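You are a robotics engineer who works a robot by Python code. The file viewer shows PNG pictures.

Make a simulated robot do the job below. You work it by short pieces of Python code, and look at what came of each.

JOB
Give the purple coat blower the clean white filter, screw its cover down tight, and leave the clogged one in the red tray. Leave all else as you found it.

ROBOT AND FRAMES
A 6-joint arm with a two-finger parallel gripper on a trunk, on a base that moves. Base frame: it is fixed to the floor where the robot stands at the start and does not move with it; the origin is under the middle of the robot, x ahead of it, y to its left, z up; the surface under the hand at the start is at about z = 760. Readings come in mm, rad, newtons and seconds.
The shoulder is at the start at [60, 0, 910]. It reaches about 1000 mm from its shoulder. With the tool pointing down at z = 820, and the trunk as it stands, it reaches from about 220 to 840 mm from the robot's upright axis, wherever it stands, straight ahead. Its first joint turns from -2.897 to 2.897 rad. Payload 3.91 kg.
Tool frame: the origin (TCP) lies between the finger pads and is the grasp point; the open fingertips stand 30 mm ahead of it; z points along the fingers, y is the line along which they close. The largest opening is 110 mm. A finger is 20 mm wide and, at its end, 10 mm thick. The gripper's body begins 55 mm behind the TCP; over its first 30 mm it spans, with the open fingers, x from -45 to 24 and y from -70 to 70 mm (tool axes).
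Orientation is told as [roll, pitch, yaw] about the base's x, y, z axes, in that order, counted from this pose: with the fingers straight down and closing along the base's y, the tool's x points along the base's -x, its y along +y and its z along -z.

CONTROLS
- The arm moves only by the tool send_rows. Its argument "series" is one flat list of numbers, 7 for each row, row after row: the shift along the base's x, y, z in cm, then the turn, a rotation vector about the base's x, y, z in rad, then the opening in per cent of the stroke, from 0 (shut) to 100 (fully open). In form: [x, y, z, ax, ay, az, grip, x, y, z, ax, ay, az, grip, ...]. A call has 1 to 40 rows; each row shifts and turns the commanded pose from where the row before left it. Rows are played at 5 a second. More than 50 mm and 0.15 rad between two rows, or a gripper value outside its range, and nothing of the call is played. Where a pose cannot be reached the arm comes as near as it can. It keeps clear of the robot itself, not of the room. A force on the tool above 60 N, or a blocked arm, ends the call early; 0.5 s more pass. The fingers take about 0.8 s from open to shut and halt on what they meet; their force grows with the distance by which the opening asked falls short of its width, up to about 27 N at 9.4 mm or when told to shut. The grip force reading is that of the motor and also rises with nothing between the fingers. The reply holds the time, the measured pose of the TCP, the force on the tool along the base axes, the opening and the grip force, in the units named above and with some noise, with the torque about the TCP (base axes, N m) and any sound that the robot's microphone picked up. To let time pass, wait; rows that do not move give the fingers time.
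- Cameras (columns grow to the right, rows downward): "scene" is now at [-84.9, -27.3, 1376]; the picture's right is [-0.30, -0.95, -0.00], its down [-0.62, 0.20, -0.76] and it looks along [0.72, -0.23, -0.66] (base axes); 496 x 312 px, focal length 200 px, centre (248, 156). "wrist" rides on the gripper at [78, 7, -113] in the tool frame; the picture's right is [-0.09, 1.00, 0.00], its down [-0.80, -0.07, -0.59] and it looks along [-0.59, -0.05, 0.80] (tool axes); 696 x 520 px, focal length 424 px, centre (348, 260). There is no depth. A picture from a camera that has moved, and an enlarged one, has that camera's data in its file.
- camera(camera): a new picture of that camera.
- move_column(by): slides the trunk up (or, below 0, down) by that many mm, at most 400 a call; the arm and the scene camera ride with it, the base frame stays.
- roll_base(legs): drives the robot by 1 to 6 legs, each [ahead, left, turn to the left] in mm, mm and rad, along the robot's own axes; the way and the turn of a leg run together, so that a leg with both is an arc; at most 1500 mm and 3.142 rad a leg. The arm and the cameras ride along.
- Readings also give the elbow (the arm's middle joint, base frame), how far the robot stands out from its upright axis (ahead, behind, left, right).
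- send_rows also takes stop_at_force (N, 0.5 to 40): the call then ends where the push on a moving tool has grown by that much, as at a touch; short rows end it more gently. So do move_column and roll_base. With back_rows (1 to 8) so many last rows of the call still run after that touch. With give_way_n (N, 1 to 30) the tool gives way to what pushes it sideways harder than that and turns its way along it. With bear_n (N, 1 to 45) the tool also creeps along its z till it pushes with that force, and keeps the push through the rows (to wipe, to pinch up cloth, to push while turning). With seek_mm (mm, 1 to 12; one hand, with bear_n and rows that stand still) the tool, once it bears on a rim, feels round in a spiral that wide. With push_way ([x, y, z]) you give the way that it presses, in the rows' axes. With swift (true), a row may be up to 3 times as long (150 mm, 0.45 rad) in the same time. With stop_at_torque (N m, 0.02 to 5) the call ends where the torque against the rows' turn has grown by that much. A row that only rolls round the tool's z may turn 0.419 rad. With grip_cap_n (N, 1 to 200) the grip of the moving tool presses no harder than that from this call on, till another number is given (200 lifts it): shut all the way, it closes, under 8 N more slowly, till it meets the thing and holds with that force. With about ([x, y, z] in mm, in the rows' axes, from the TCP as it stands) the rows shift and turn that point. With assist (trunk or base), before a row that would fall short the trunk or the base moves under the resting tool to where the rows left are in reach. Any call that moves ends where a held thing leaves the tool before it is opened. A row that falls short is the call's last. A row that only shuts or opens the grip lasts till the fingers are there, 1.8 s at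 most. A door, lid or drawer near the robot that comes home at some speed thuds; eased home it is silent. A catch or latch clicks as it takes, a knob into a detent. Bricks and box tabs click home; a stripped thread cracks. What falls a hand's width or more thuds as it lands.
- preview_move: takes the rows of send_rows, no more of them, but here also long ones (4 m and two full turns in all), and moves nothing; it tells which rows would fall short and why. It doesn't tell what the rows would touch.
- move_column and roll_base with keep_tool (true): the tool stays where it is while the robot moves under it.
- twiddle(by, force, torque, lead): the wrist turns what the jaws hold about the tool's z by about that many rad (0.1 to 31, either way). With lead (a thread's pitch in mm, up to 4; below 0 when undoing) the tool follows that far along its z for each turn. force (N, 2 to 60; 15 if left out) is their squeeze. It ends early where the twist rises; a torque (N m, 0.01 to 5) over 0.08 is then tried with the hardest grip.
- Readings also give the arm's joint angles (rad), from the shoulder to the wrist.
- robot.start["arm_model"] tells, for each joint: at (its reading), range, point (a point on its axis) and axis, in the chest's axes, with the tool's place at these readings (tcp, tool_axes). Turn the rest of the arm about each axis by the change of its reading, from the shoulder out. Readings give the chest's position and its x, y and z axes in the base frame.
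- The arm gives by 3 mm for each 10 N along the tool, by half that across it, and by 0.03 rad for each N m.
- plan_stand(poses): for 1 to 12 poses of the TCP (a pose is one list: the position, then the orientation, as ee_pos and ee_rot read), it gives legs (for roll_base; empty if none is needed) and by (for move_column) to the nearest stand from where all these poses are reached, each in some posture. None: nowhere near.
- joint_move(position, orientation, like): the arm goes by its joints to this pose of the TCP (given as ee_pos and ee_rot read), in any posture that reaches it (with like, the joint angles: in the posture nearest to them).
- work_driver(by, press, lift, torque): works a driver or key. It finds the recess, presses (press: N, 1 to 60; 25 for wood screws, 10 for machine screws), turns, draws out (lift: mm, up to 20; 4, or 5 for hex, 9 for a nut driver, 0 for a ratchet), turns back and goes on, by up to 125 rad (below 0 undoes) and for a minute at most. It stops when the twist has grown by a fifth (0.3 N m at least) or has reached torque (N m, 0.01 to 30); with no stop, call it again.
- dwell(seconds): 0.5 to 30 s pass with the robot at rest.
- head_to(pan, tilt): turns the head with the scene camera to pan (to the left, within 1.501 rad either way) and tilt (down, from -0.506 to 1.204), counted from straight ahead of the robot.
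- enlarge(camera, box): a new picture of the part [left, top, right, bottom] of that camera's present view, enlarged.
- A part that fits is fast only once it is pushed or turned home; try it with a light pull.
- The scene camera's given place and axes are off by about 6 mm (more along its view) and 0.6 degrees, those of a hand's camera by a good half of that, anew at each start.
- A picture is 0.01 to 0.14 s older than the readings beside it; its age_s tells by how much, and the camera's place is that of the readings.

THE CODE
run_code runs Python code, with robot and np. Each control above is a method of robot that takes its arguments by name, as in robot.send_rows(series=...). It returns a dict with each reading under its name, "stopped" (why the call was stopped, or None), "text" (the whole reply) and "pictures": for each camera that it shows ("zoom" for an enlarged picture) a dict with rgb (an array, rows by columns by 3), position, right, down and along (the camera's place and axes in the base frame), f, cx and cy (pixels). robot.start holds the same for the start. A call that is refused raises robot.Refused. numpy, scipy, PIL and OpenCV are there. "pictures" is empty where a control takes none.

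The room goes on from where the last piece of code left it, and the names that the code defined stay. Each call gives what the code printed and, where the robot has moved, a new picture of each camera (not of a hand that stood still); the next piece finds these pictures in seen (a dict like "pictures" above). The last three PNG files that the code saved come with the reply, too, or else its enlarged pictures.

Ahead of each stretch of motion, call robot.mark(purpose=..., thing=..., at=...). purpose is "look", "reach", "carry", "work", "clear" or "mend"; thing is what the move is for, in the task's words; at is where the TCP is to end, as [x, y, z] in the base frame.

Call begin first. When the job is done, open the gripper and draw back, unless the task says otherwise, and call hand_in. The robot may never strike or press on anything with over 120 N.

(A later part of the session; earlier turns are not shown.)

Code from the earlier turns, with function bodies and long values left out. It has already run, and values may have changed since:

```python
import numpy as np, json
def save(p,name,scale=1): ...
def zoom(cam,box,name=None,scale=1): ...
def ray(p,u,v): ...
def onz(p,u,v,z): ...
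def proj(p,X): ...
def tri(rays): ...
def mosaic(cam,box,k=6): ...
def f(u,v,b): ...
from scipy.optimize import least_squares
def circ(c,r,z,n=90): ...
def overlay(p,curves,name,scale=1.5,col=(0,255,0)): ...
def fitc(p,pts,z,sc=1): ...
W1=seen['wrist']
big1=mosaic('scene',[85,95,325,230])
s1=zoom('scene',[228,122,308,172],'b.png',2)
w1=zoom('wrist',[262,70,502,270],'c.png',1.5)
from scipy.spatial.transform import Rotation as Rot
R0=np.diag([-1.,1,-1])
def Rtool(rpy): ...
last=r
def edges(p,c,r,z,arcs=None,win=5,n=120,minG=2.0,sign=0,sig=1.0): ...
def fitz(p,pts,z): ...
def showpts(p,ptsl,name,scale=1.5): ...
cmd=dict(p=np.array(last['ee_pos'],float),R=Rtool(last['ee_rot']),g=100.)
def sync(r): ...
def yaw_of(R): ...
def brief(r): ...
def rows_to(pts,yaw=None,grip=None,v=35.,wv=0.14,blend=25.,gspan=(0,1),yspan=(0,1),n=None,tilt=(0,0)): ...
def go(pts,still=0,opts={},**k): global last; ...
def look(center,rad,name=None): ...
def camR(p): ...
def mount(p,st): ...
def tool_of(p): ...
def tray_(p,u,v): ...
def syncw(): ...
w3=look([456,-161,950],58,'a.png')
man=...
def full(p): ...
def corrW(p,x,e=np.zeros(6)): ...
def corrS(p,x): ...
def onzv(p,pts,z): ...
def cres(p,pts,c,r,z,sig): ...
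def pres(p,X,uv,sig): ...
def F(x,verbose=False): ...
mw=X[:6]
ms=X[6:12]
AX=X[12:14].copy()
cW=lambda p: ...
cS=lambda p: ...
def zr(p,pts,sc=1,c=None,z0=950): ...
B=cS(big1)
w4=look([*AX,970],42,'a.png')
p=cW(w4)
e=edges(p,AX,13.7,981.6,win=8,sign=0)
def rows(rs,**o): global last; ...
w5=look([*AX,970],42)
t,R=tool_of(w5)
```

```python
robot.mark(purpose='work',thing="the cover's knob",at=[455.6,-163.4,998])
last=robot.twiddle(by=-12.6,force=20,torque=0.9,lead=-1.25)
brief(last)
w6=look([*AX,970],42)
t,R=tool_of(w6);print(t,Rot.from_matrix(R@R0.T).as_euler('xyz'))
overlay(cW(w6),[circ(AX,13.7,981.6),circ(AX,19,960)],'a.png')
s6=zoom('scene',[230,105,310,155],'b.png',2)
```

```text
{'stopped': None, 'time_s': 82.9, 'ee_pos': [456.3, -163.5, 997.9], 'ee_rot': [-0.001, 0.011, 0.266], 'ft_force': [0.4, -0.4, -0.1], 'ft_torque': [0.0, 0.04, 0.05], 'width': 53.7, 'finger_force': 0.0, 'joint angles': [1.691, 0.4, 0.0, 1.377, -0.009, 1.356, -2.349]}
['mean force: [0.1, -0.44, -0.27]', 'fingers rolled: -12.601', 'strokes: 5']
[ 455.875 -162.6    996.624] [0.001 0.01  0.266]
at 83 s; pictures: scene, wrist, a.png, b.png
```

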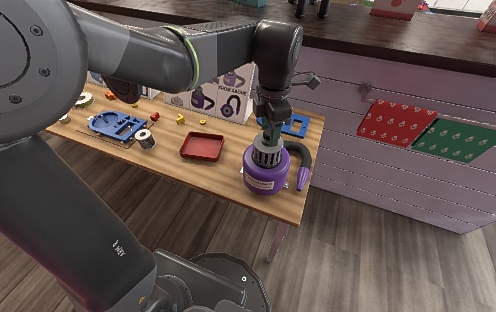

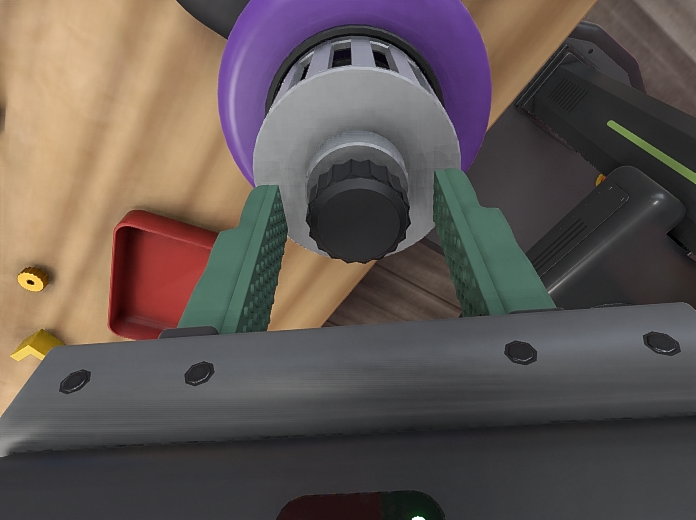

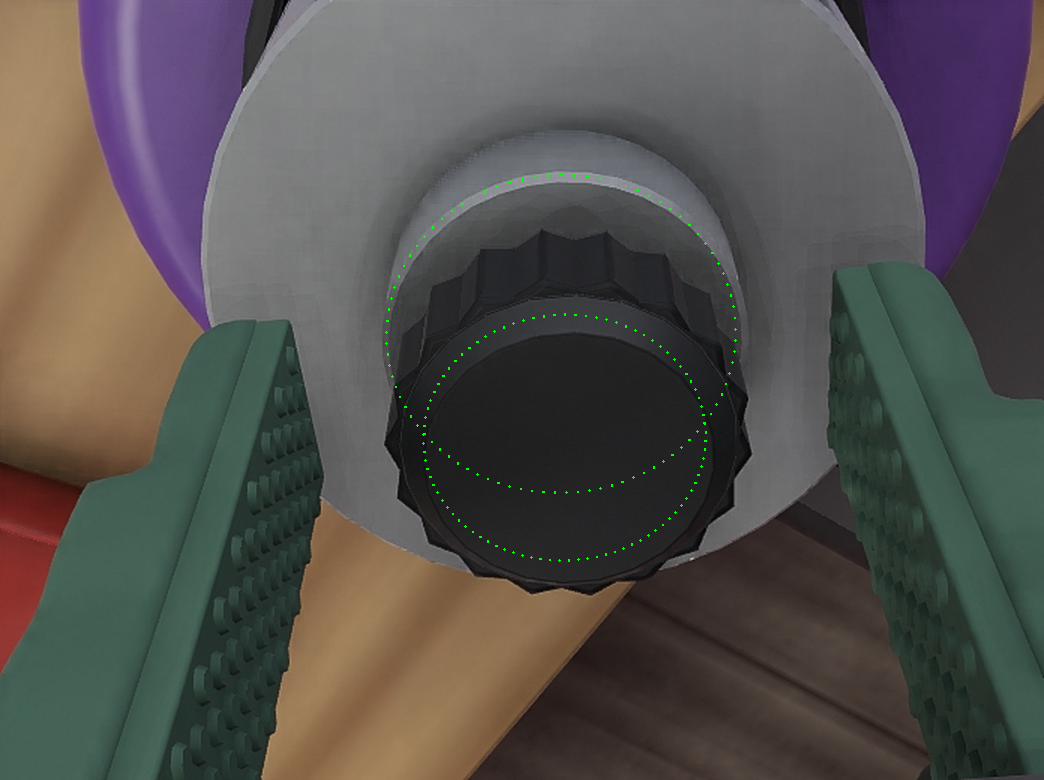

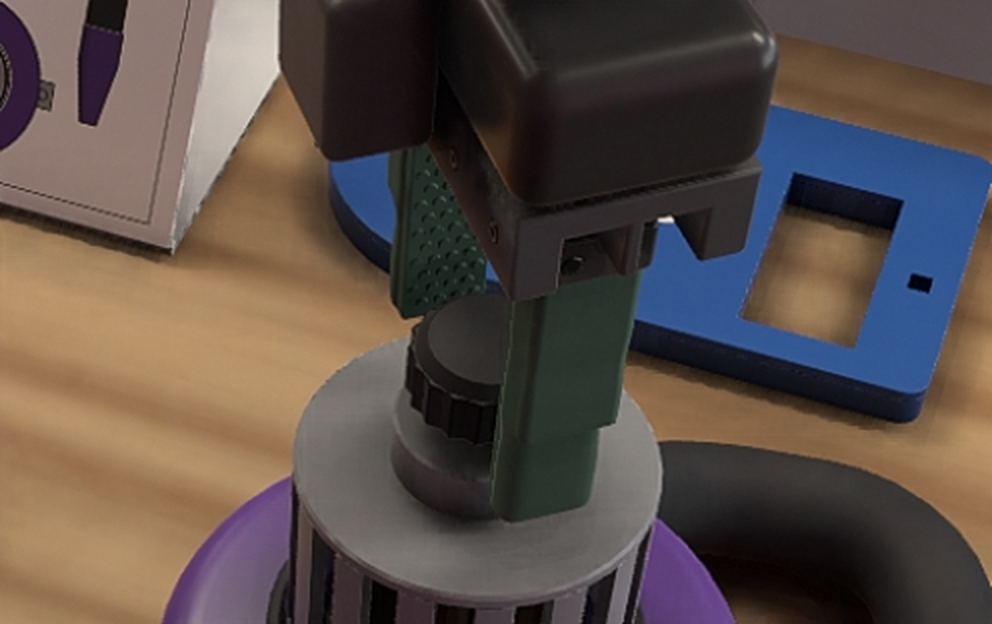

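```python
robot.mark(purpose='work',thing="the cover's knob",at=[455.6,-163.4,1002])
last=robot.twiddle(by=-31,force=20,torque=0.9,lead=-1.25)
brief(last)
w7=look([*AX,975],42)
t,R=tool_of(w7);print(t,Rot.from_matrix(R@R0.T).as_euler('xyz'))
overlay(cW(w7),[circ(AX,13.7,981.6+t[2]-994.3),circ(AX,19,960)],'a.png')
s7=zoom('scene',[230,105,310,155],'b.png',2)
```

```text
{'stopped': 'it has come off its thread and is still held', 'time_s': 139.2, 'ee_pos': [455.9, -162.7, 1005.3], 'ee_rot': [-0.013, 0.006, 0.434], 'ft_force': [0.4, 0.0, 0.3], 'ft_torque': [-0.01, 0.01, 0.02], 'width': 34.4, 'finger_force': 15.9, 'joint angles': [1.7, 0.389, 0.0, 1.365, 0.007, 1.372, -2.529]}
['fingers rolled: -12.741', 'strokes: 5', 'stopped: it has come off its thread and is still held']
[ 455.903 -163.947 1004.419] [-0.016  0.005  0.435]
at 139 s; pictures: scene, wrist, a.png, b.png
```

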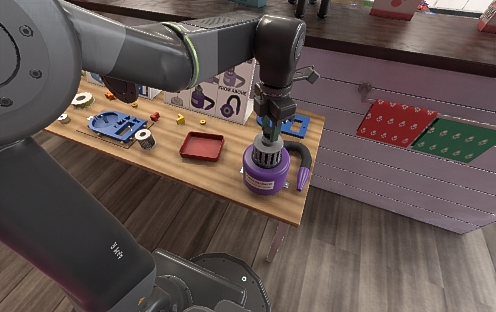

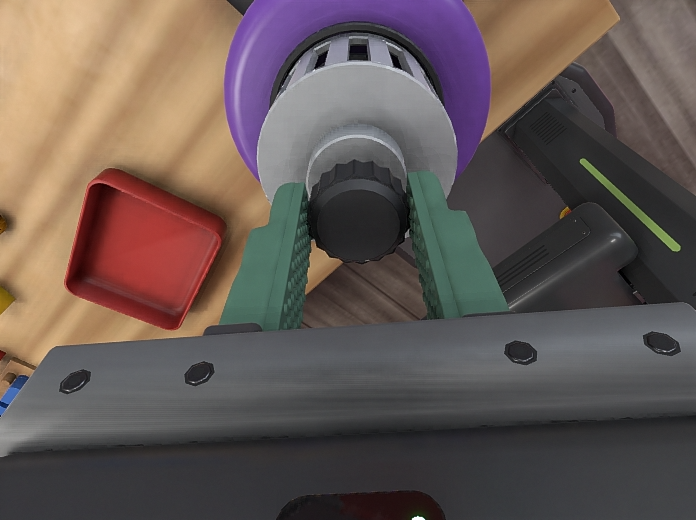

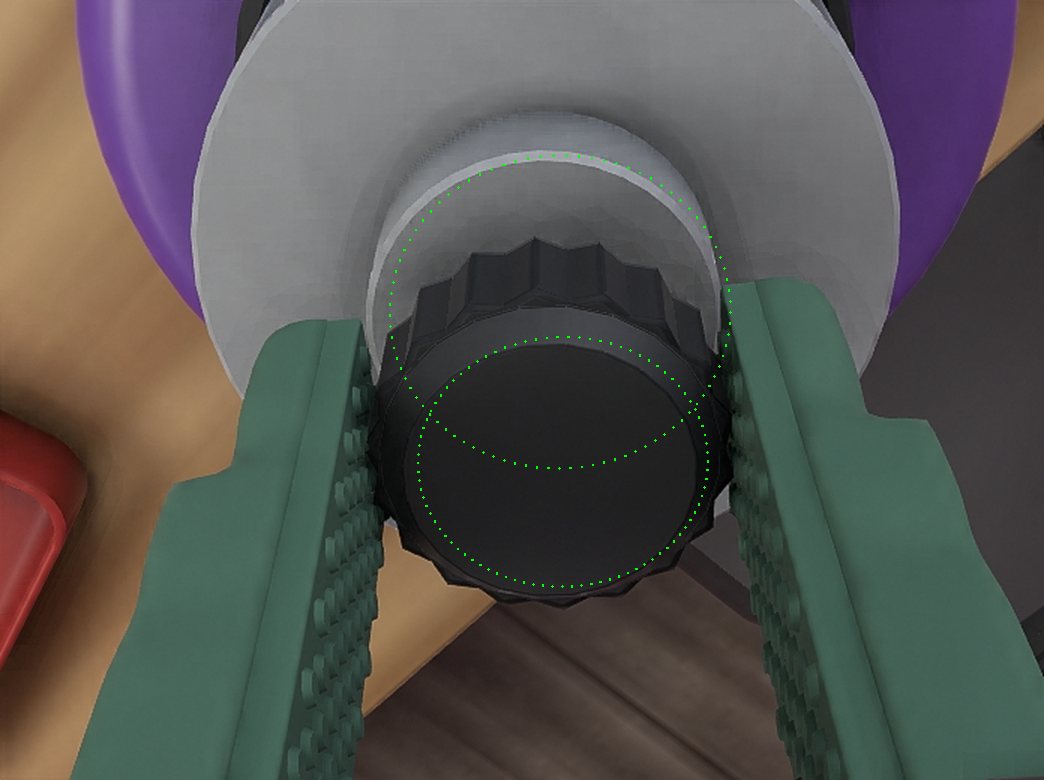

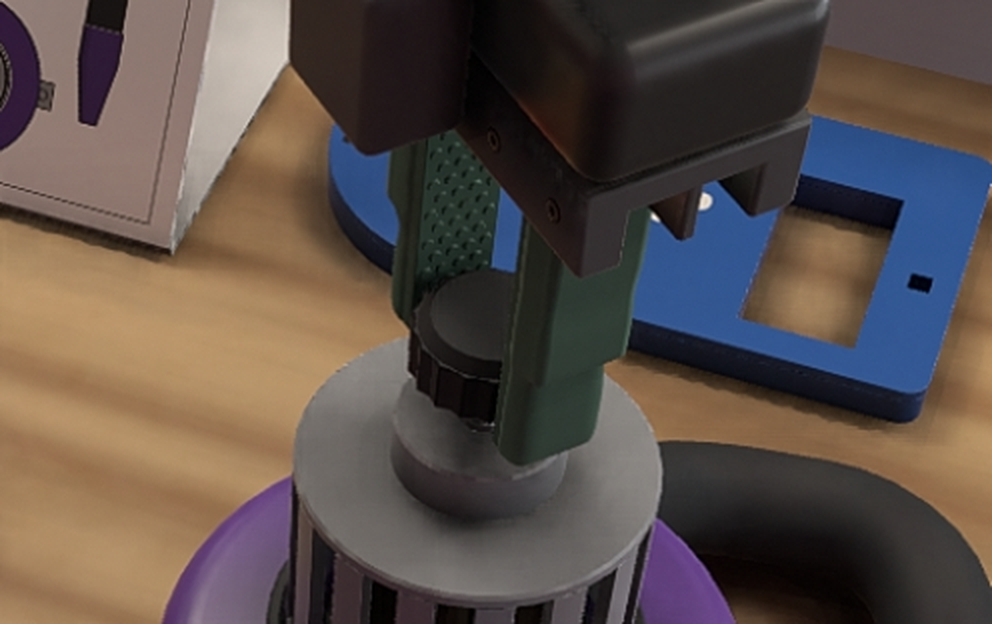

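```python
t,R=syncw();cmd['R']=R;cmd['yaw']=0.435;cmd['g']=20
KN=np.array([665.,-185])
robot.mark(purpose='carry',thing="the cover's knob",at=[*KN,790])
go([[t[0],t[1],1040],[590,-178,1020],[*KN,900],[*KN,802]],yaw=-1.3,grip=20,yspan=(0.08,0.85),blend=50)
w8=look([*KN,780],50,'a.png');print(tool_of(w8)[0])
s8=zoom('scene',[245,120,295,152],'b.png',2)
s8b=zoom('scene',[175,130,255,180],'c.png',2)
```

```text
{'stopped': None, 'time_s': 143.9, 'ee_pos': [664.6, -183.1, 804.4], 'ee_rot': [0.002, 0.002, -1.296], 'ft_force': [0.4, 0.0, -0.4], 'ft_torque': [-0.01, 0.01, -0.01], 'width': 34.6, 'finger_force': 26.7, 'joint angles': [1.211, 0.548, 0.0, 1.829, -0.002, 0.766, -0.307]}
["joints allow a turn about the tool's z of: [3.316, -2.618]"]
[ 664.873 -182.998  803.312]
at 144 s; pictures: scene, wrist, a.png, b.png, c.png
```

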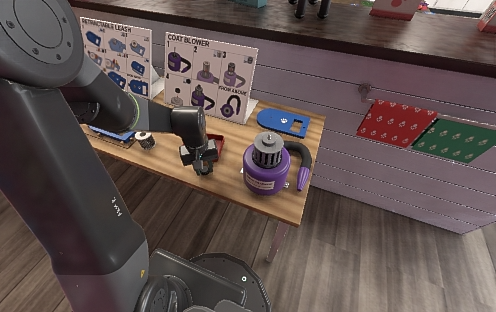

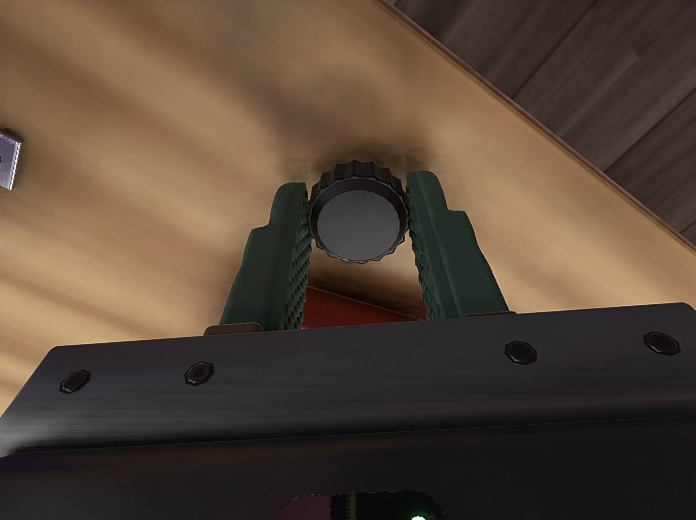

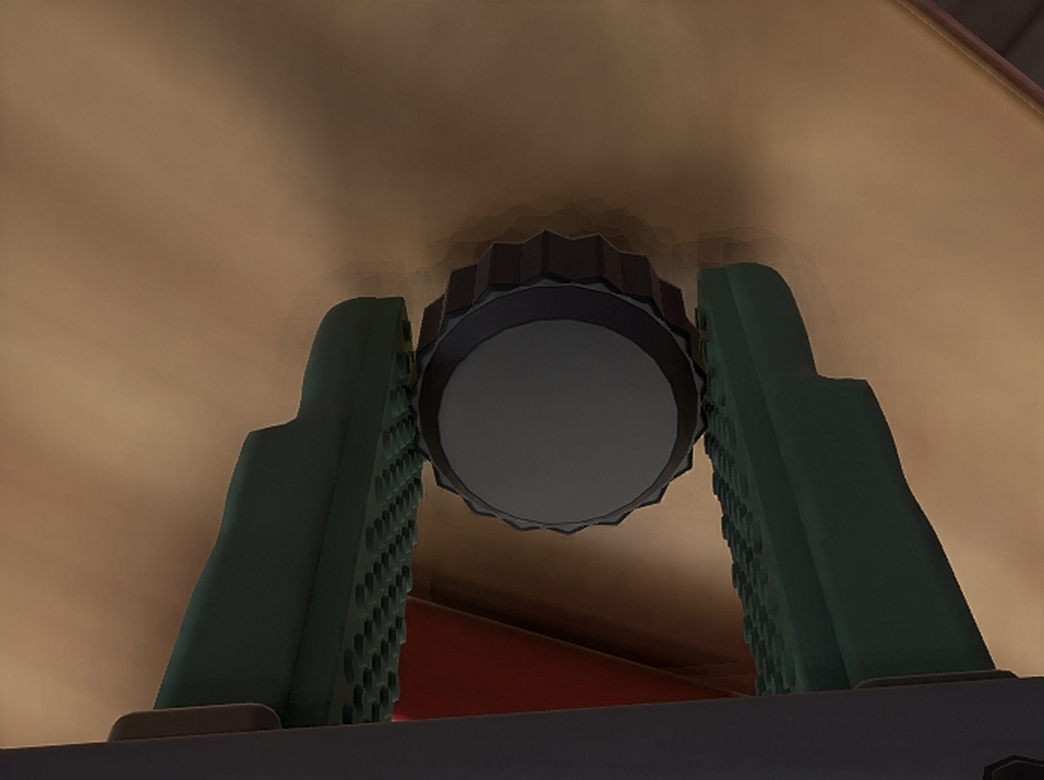

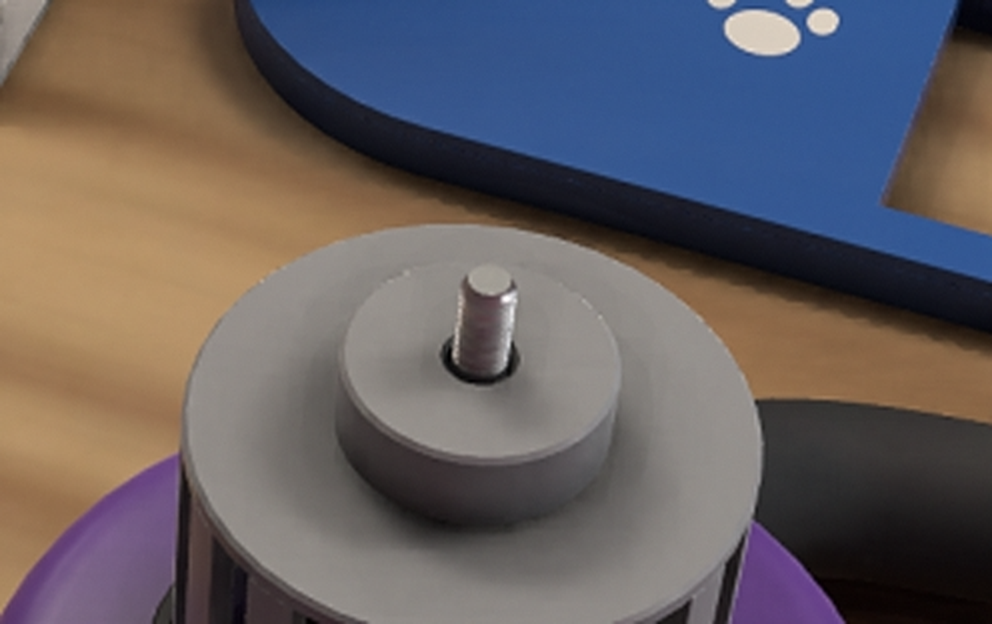

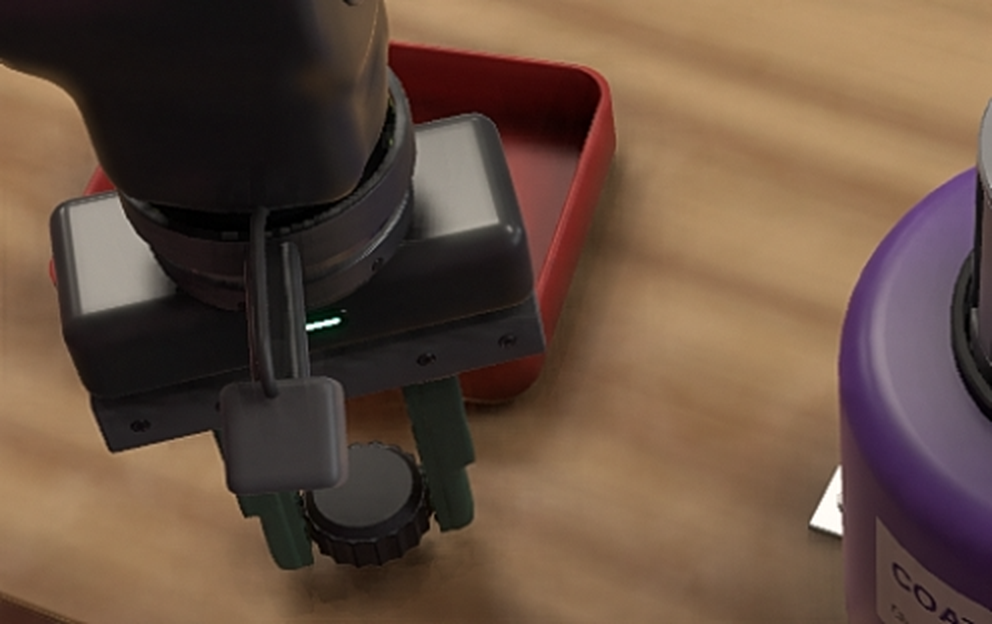

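```python
syncw()
rows([[0,0,-.4,0,0,0,20]]*2+[[0,0,-.2,0,0,0,20]]*7,stop_at_force=3)
t,R=syncw();print(t,Rot.from_matrix(R@R0.T).as_euler('xyz'))
```

```text
{'stopped': "stopped in row 5: the force on the tool changed by as much as was asked; the commanded pose now lies on the row's line, as far along as the tool got", 'time_s': 145.4, 'ee_pos': [665.6, -183.4, 794.1], 'ee_rot': [0.002, 0.002, -1.296], 'ft_force': [-0.5, -0.3, -0.6], 'ft_torque': [0.03, -0.01, -0.02], 'width': 34.6, 'finger_force': 26.8, 'joint angles': [1.21, 0.569, 0.0, 1.834, -0.003, 0.74, -0.305]}
["joints allow a turn about the tool's z of: [3.316, -2.618]", "stopped in row 5: the force on the tool changed by as much as was asked; the commanded pose now lies on the row's line, as far along as the tool got"]
[ 664.888 -182.775  793.142] [-0.002  0.003 -1.297]
at 145 s; pictures: scene, wrist
```

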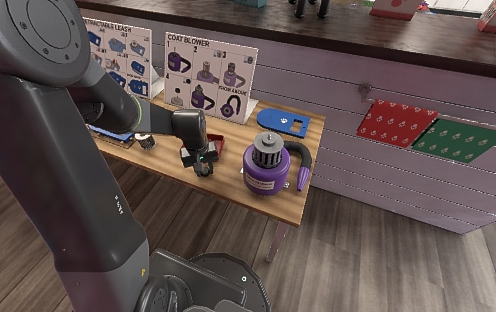

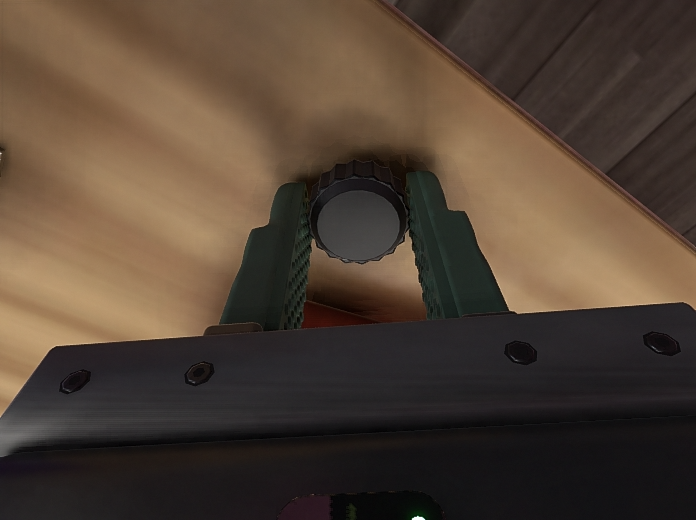

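```python
KNpose=t.copy()
robot.mark(purpose='clear',thing="the cover's knob",at=[t[0],t[1],880])
rows([[0,0,0,0,0,0,52]])
wk=look([*KN,775],44);
robot.mark(purpose='reach',thing="the blower's cover",at=[*AX,978])
go([[t[0],t[1],900],[590,-178,1020],[*AX,1035],[*AX,1000]],grip=54,blend=50)
w9=look([*AX,955],50);print(tool_of(w9)[0])
overlay(cW(w9),[circ(AX,19,960),circ(AX,42.2,945),circ(AX,3,975)],'a.png')
p=cW(wk);overlay(p,[circ(KNpose[:2],13.7,KNpose[2]-12.8)],'b.png')
s9=zoom('scene',[180,145,230,177],'c.png',2)
```

```text
{'stopped': None, 'time_s': 146.2, 'ee_pos': [665.2, -183.1, 793.6], 'ee_rot': [0.002, 0.002, -1.296], 'ft_force': [-0.2, -0.9, 0.0], 'ft_torque': [-0.03, -0.01, 0.02], 'width': 57.3, 'finger_force': 0.1, 'joint angles': [1.211, 0.571, 0.0, 1.834, -0.002, 0.74, -0.307]}
['mean force: [0.42, 0.05, 0.19]', "joints allow a turn about the tool's z of: [3.316, -2.618]"]
{'stopped': None, 'time_s': 149.9, 'ee_pos': [453.8, -165.1, 999.1], 'ee_rot': [0.004, 0.0, -1.293], 'ft_force': [0.3, 1.0, 0.0], 'ft_torque': [-0.04, -0.01, -0.01], 'width': 59.5, 'finger_force': 0.0, 'joint angles': [1.696, 0.408, 0.0, 1.358, 0.002, 1.375, -0.796]}
["joints allow a turn about the tool's z of: [3.665, -2.094]"]
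[ 454.29  -165.673  998.637]
at 150 s; pictures: scene, wrist, a.png, b.png, c.png
```

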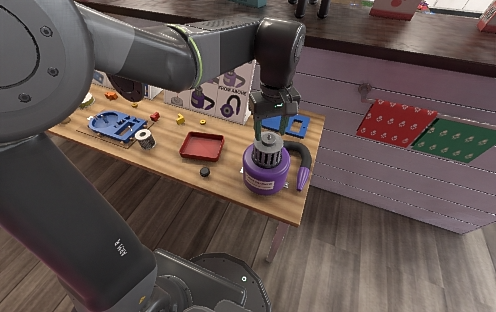

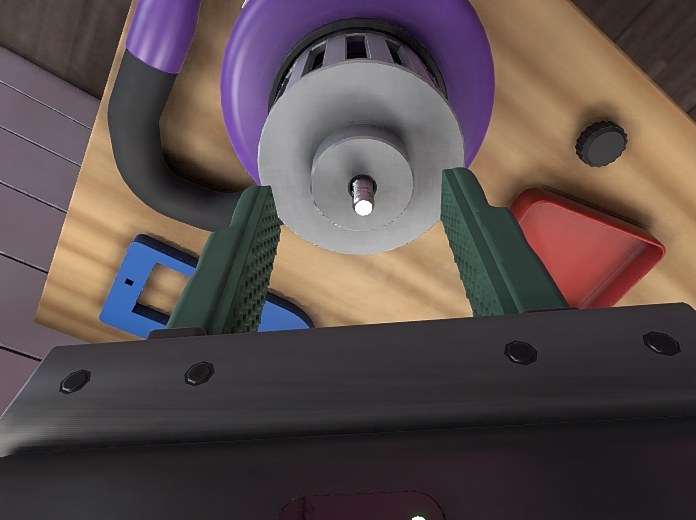

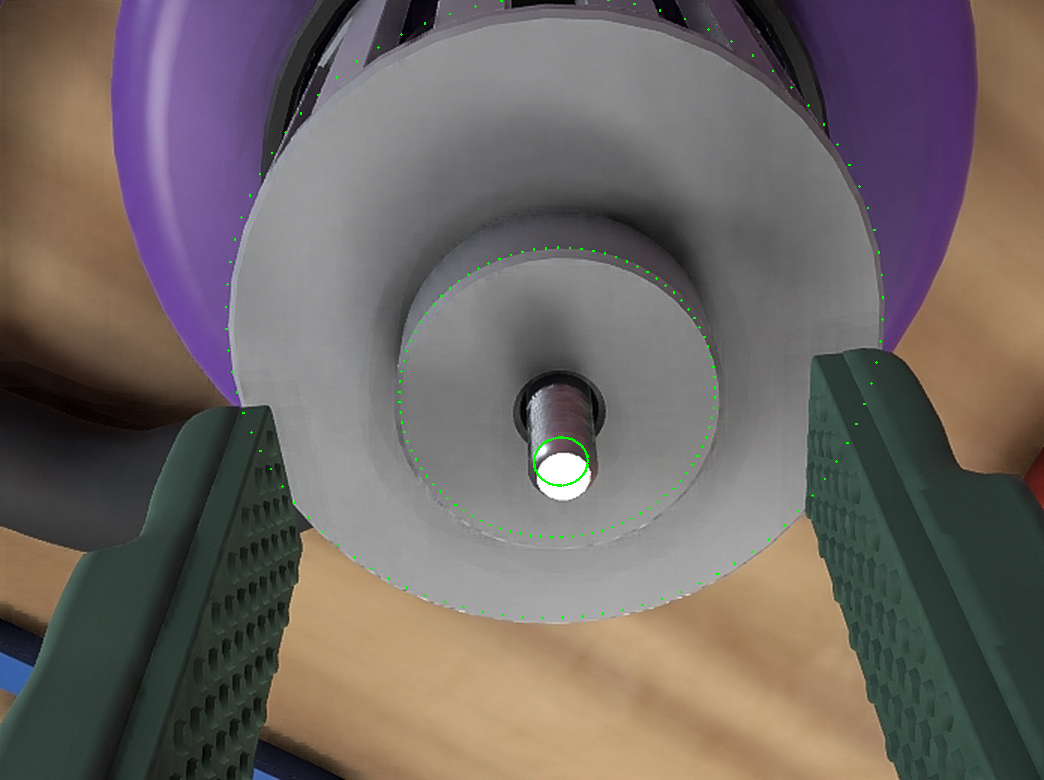

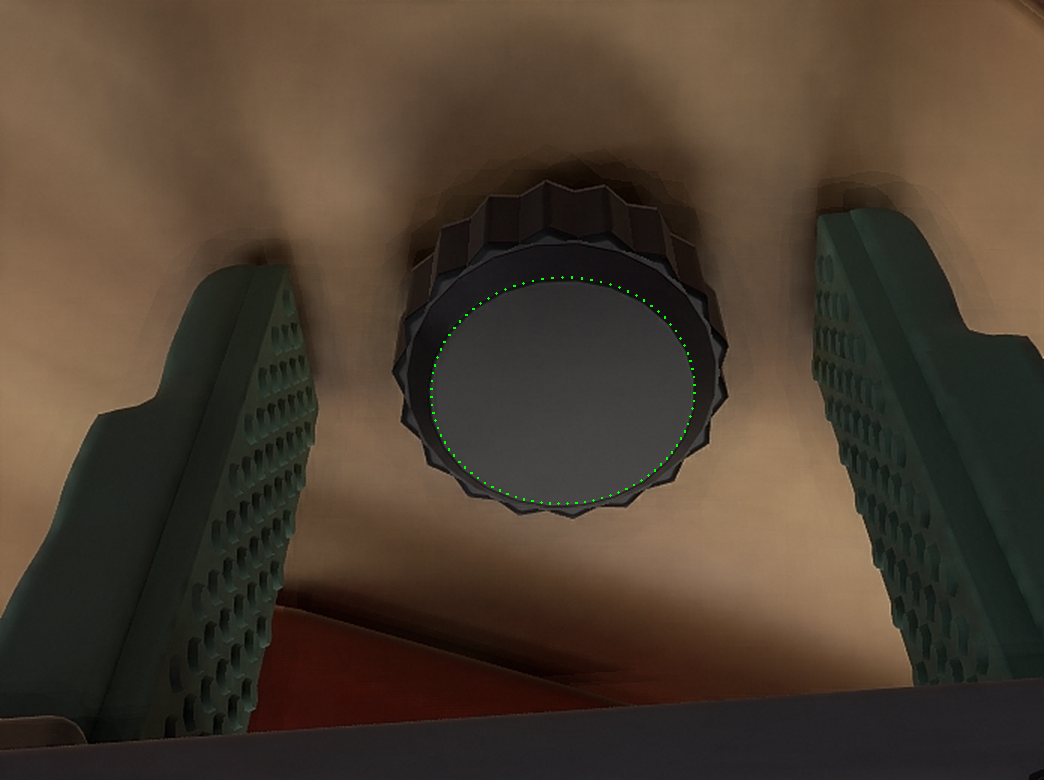

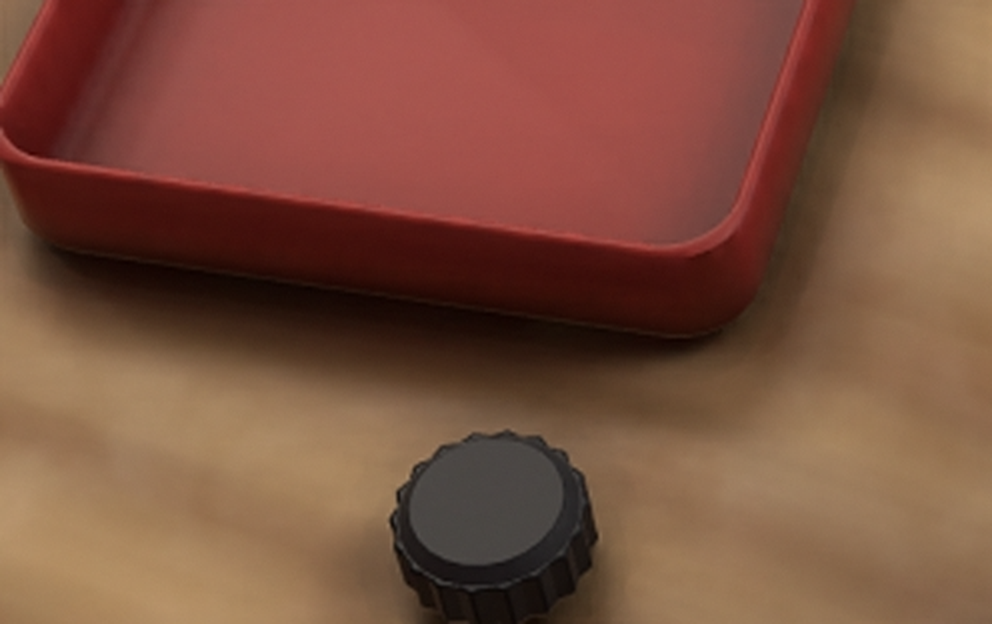

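```python
syncw()
go([[455.6,-164.0,978.5]],grip=47,v=12)
rows([[0,0,0,0,0,0,22]]*3)
w10=look([*AX,955],50);t,R=tool_of(w10);print(t,Rot.from_matrix(R@R0.T).as_euler('xyz'))
overlay(cW(w10),[circ(t[:2],19,960),circ(t[:2],42.2,945),circ(t[:2],3,975)],'a.png')
COVpick=t.copy()
```

```text
{'stopped': None, 'time_s': 151.2, 'ee_pos': [458.1, -163.4, 979.0], 'ee_rot': [-0.002, 0.004, -1.293], 'ft_force': [0.4, -0.6, 0.2], 'ft_torque': [-0.02, 0.02, 0.05], 'width': 51.6, 'finger_force': 0.1, 'joint angles': [1.689, 0.417, 0.0, 1.407, -0.005, 1.316, -0.789]}
["joints allow a turn about the tool's z of: [3.665, -2.094]"]
{'stopped': None, 'time_s': 152.3, 'ee_pos': [457.8, -162.9, 979.3], 'ee_rot': [-0.002, 0.006, -1.293], 'ft_force': [-1.2, -0.7, 0.4], 'ft_torque': [-0.01, 0.03, 0.0], 'width': 38.7, 'finger_force': 27.1, 'joint angles': [1.691, 0.417, 0.0, 1.407, -0.005, 1.319, -0.789]}
['mean force: [-0.47, -0.26, 0.18]', "joints allow a turn about the tool's z of: [3.665, -2.094]"]
[ 456.73  -162.748  978.907] [-0.003  0.005 -1.294]
at 152 s; pictures: scene, wrist, a.png
```

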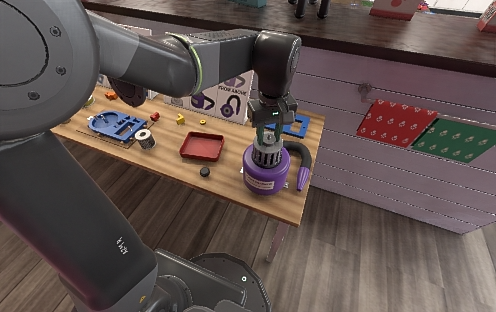

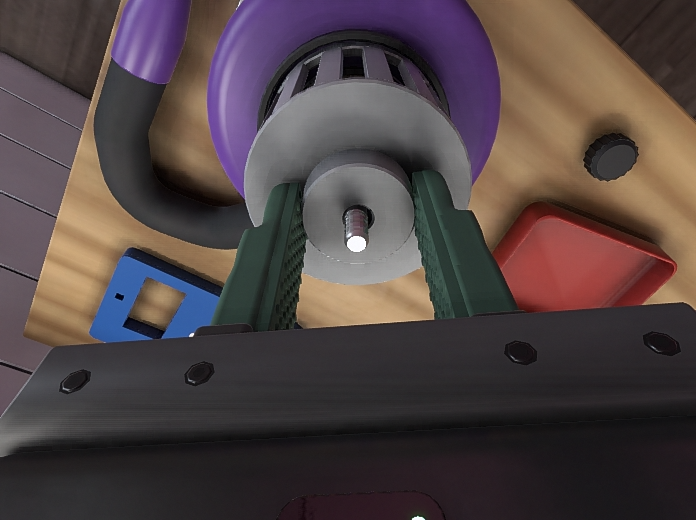

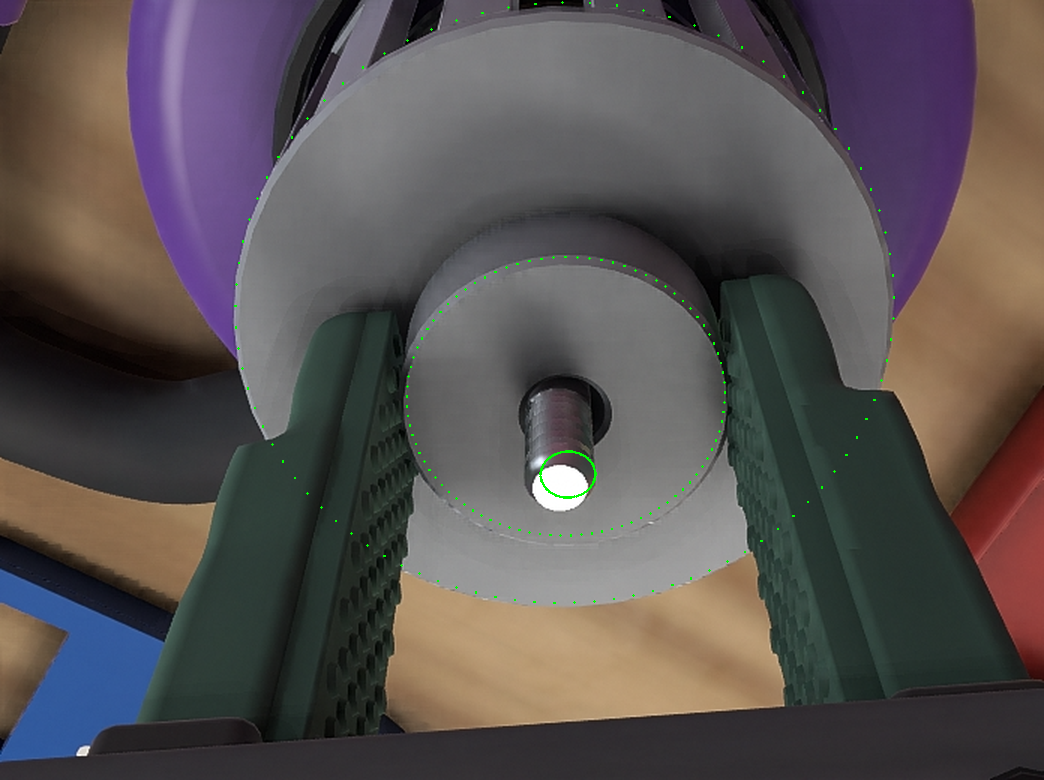

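```python
syncw()
CV=np.array([520.,-322])
robot.mark(purpose='carry',thing="the blower's cover",at=[*CV,862])
go([[456.0,-163.0,1098]],grip=22,v=22)
w11=look([*AX,1040],70,'a.png');t,R=tool_of(w11);print(t,Rot.from_matrix(R@R0.T).as_euler('xyz'))
s11=zoom('scene',[220,105,320,168],'b.png',2)
```

```text
{'stopped': None, 'time_s': 154.2, 'ee_pos': [456.3, -161.9, 1097.6], 'ee_rot': [-0.002, 0.006, -1.293], 'ft_force': [-0.4, 0.3, 0.0], 'ft_torque': [-0.03, -0.03, -0.01], 'width': 38.7, 'finger_force': 27.1, 'joint angles': [1.695, 0.354, 0.0, 1.155, -0.005, 1.634, -0.794]}
["joints allow a turn about the tool's z of: [3.665, -2.094]"]
[ 456.459 -161.83  1097.818] [-0.002  0.006 -1.295]
at 154 s; pictures: scene, wrist, a.png, b.png
```

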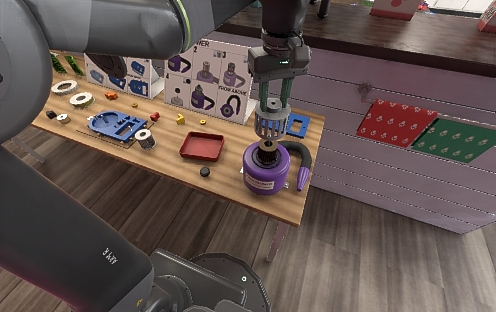

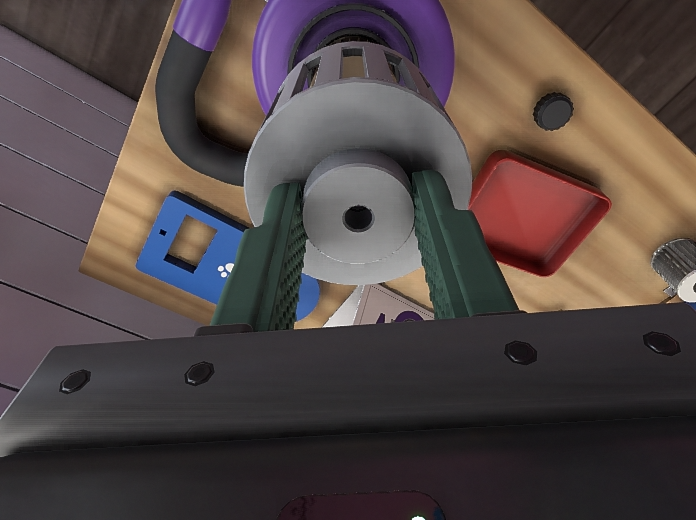

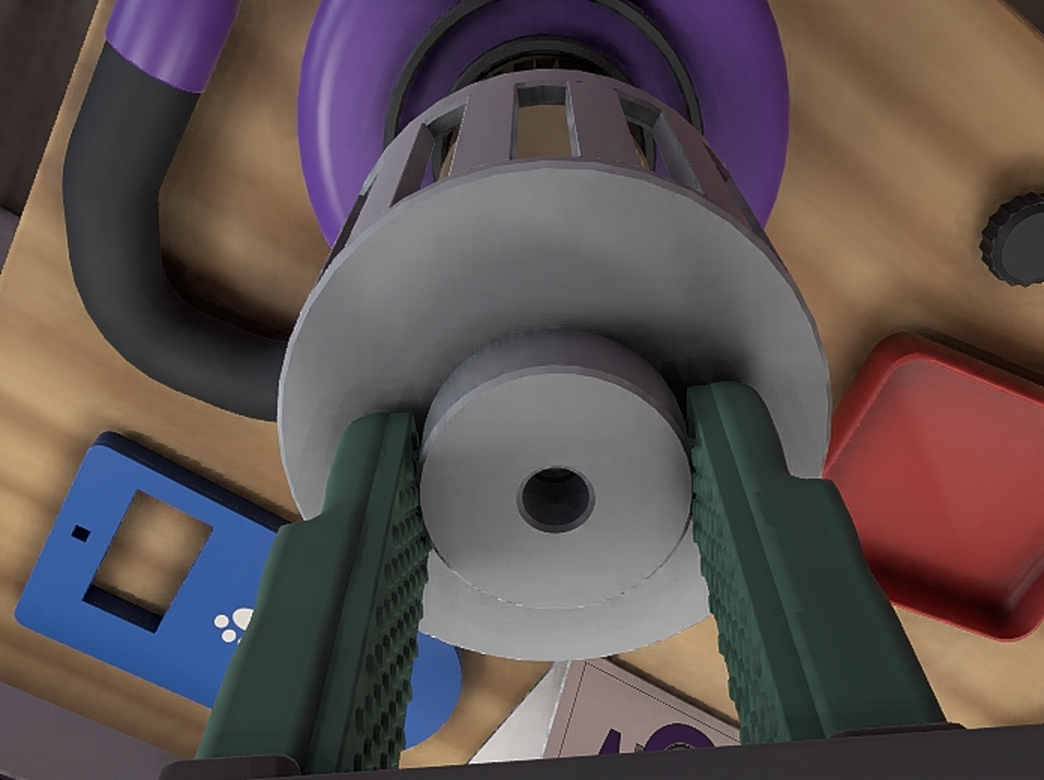

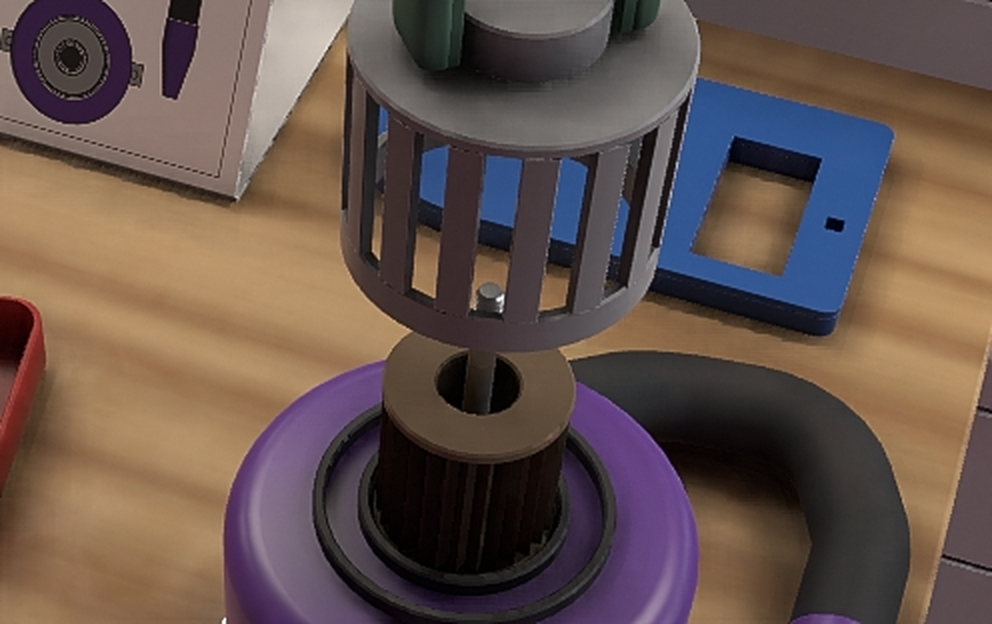

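```python
p=cS(s11)
print('cover bottom',zr(p,[(342,245),(500,350),(657,265),(400,322),(610,327)],2,c=t[:2],z0=990))
print('cover top',zr(p,[(346,45),(520,153),(701,52),(420,128),(640,125)],2,c=t[:2],z0=1060))
print('filter top',zr(p,[(383,385),(478,460),(576,390),(420,335+4),(540,448)],2,z0=930),'hole',zr(p,[(435,383),(479,415),(523,385),(480,351)],2,z0=930))
print('inner ring out',zr(p,[(358,500),(465,586),(569,510)],2,z0=880),'in',zr(p,[(370,500),(465,575),(558,510)],2,z0=880))
print('outer ring out',zr(p,[(313,495),(616,510),(380,600),(560,600)],2,z0=880),'in',zr(p,[(325,495),(604,510),(465,611)],2,z0=880))
print('rod top',tri([ray(p,489/2,292/2),ray(cW(w10),560/1.5,487/1.5),ray(cW(w9),564/1.5,476/1.5)]))
go([[*CV,1085],[*CV,880]],grip=22,blend=70)
t,R=tool_of(robot.camera(camera='wrist')['pictures']['wrist']);print(t)
s12=zoom('scene',[205,105,305,168],'b.png',2)
```

```text
cover bottom (array([998.7,  42.2]), np.float64(1.69))
cover top (array([1064.3,   42.3]), np.float64(1.02))
filter top (array([934.7,  27. ]), np.float64(1.39)) hole (array([938. ,  12.5]), np.float64(0.15))
inner ring out (array([883. ,  32.6]), np.float64(0.48)) in (array([883.8,  29. ]), np.float64(0.35))
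outer ring out (array([883.8,  46.7]), np.float64(0.49)) in (array([884.8,  43. ]), np.float64(0.34))
rod top (array([ 456.04 , -164.939,  974.006]), [np.float64(0.7691307082614168), np.float64(0.2936673712361873), np.float64(0.4881724757618451)])
{'stopped': None, 'time_s': 157.3, 'ee_pos': [520.3, -322.3, 881.2], 'ee_rot': [-0.002, 0.006, -1.293], 'ft_force': [0.3, -0.3, -1.3], 'ft_torque': [0.01, -0.01, -0.02], 'width': 38.7, 'finger_force': 27.2, 'joint angles': [1.461, 0.74, 0.0, 1.194, -0.005, 1.21, -0.559]}
["joints allow a turn about the tool's z of: [3.491, -2.443]"]
[ 520.457 -321.138  879.579]
at 157 s; pictures: scene, wrist, b.png
```

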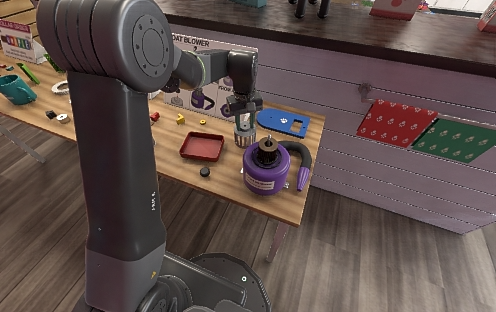

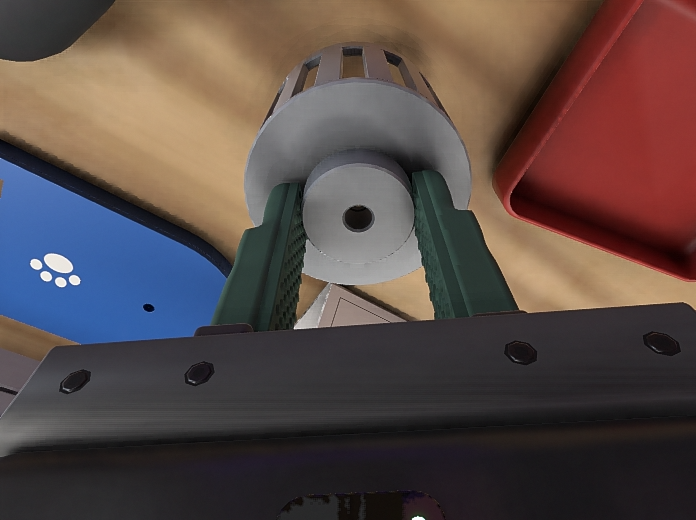

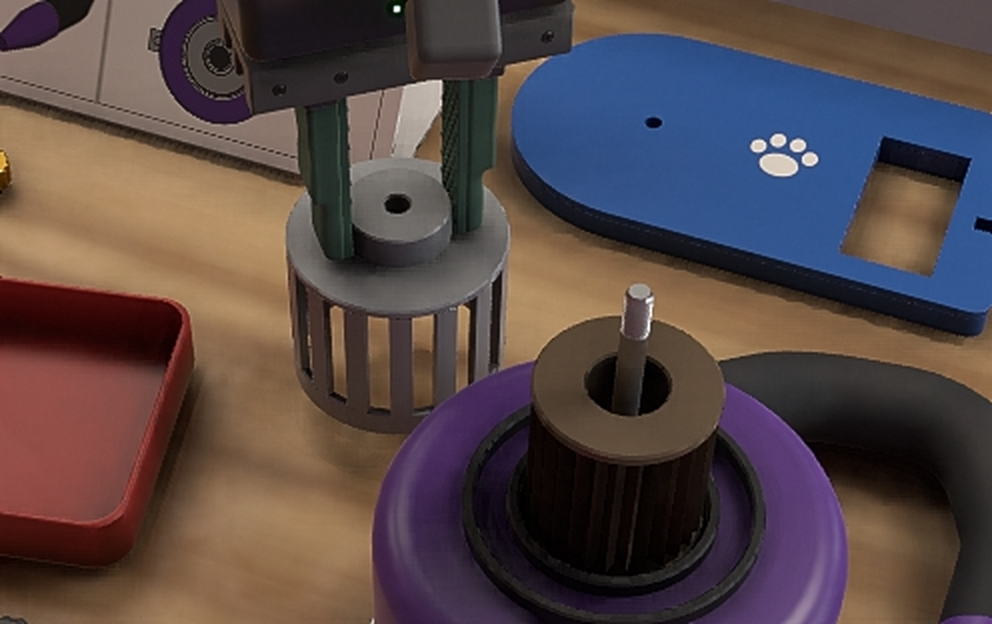

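```python
rows([[0,0,-.5,0,0,0,22]]*3+[[0,0,-.2,0,0,0,22]]*7,stop_at_force=3)
t,R=syncw();print(t,Rot.from_matrix(R@R0.T).as_euler('xyz'))
```

```text
{'stopped': "stopped in row 8: the force on the tool changed by as much as was asked; the commanded pose now lies on the row's line, as far along as the tool got", 'time_s': 159.4, 'ee_pos': [519.3, -321.2, 858.9], 'ee_rot': [-0.002, 0.006, -1.293], 'ft_force': [0.7, -0.2, -0.6], 'ft_torque': [0.01, 0.01, -0.02], 'width': 38.7, 'finger_force': 26.5, 'joint angles': [1.461, 0.763, 0.0, 1.222, -0.005, 1.159, -0.559]}
["joints allow a turn about the tool's z of: [3.491, -2.443]", "stopped in row 8: the force on the tool changed by as much as was asked; the commanded pose now lies on the row's line, as far along as the tool got"]
[ 520.999 -320.045  858.558] [-0.001  0.006 -1.293]
at 159 s; pictures: scene, wrist
```

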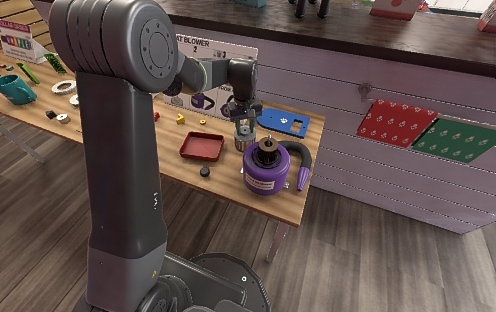

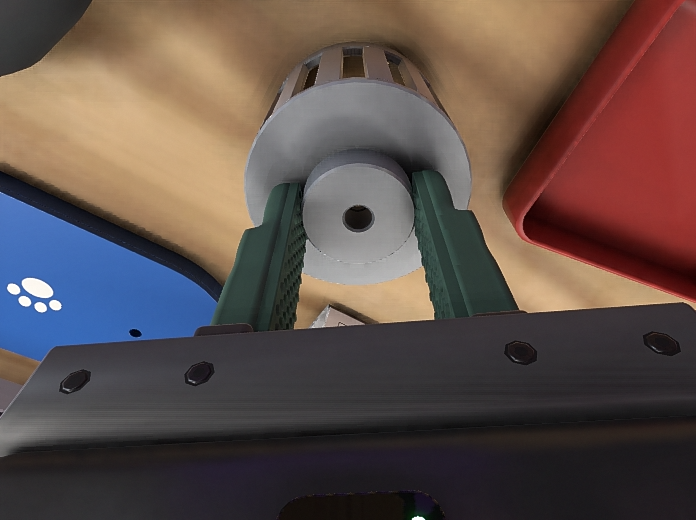

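```python
CVpose=t.copy()
robot.mark(purpose='clear',thing="the blower's cover",at=[t[0],t[1],920])
rows([[0,0,0,0,0,0,52]])
wc=look([*t[:2],835],50)
robot.mark(purpose='reach',thing="the clogged filter",at=[*AX,936])
go([[t[0],t[1],1020],[455.7,-163.6,1035],[455.7,-163.6,972]],grip=70,blend=60)
w13=look([*AX,930],52);t,R=tool_of(w13);print(t)
overlay(cW(w13),[circ(AX,28,937),circ(AX,12.5,937),circ(AX,3,975),circ(AX,46.7,884),circ(AX,32.6,884)],'a.png')
overlay(cW(wc),[circ(CVpose[:2],19,CVpose[2]-19)],'b.png')
```

```text
{'stopped': None, 'time_s': 160.4, 'ee_pos': [519.0, -321.5, 858.6], 'ee_rot': [0.0, 0.005, -1.297], 'ft_force': [-0.6, -0.7, -1.0], 'ft_torque': [0.01, -0.02, 0.0], 'width': 57.7, 'finger_force': 0.0, 'joint angles': [1.461, 0.764, 0.0, 1.218, -0.003, 1.161, -0.559]}
['mean force: [-0.11, -0.2, -0.28]', "joints allow a turn about the tool's z of: [3.491, -2.443]"]
{'stopped': None, 'time_s': 163.8, 'ee_pos': [455.2, -163.7, 972.6], 'ee_rot': [0.005, -0.009, -1.294], 'ft_force': [0.5, 0.2, -0.2], 'ft_torque': [0.0, 0.02, -0.02], 'width': 76.4, 'finger_force': 0.1, 'joint angles': [1.698, 0.426, 0.0, 1.41, 0.009, 1.302, -0.801]}
["joints allow a turn about the tool's z of: [3.665, -2.094]"]
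[ 454.24  -164.799  973.491]
at 164 s; pictures: scene, wrist, a.png, b.png
```

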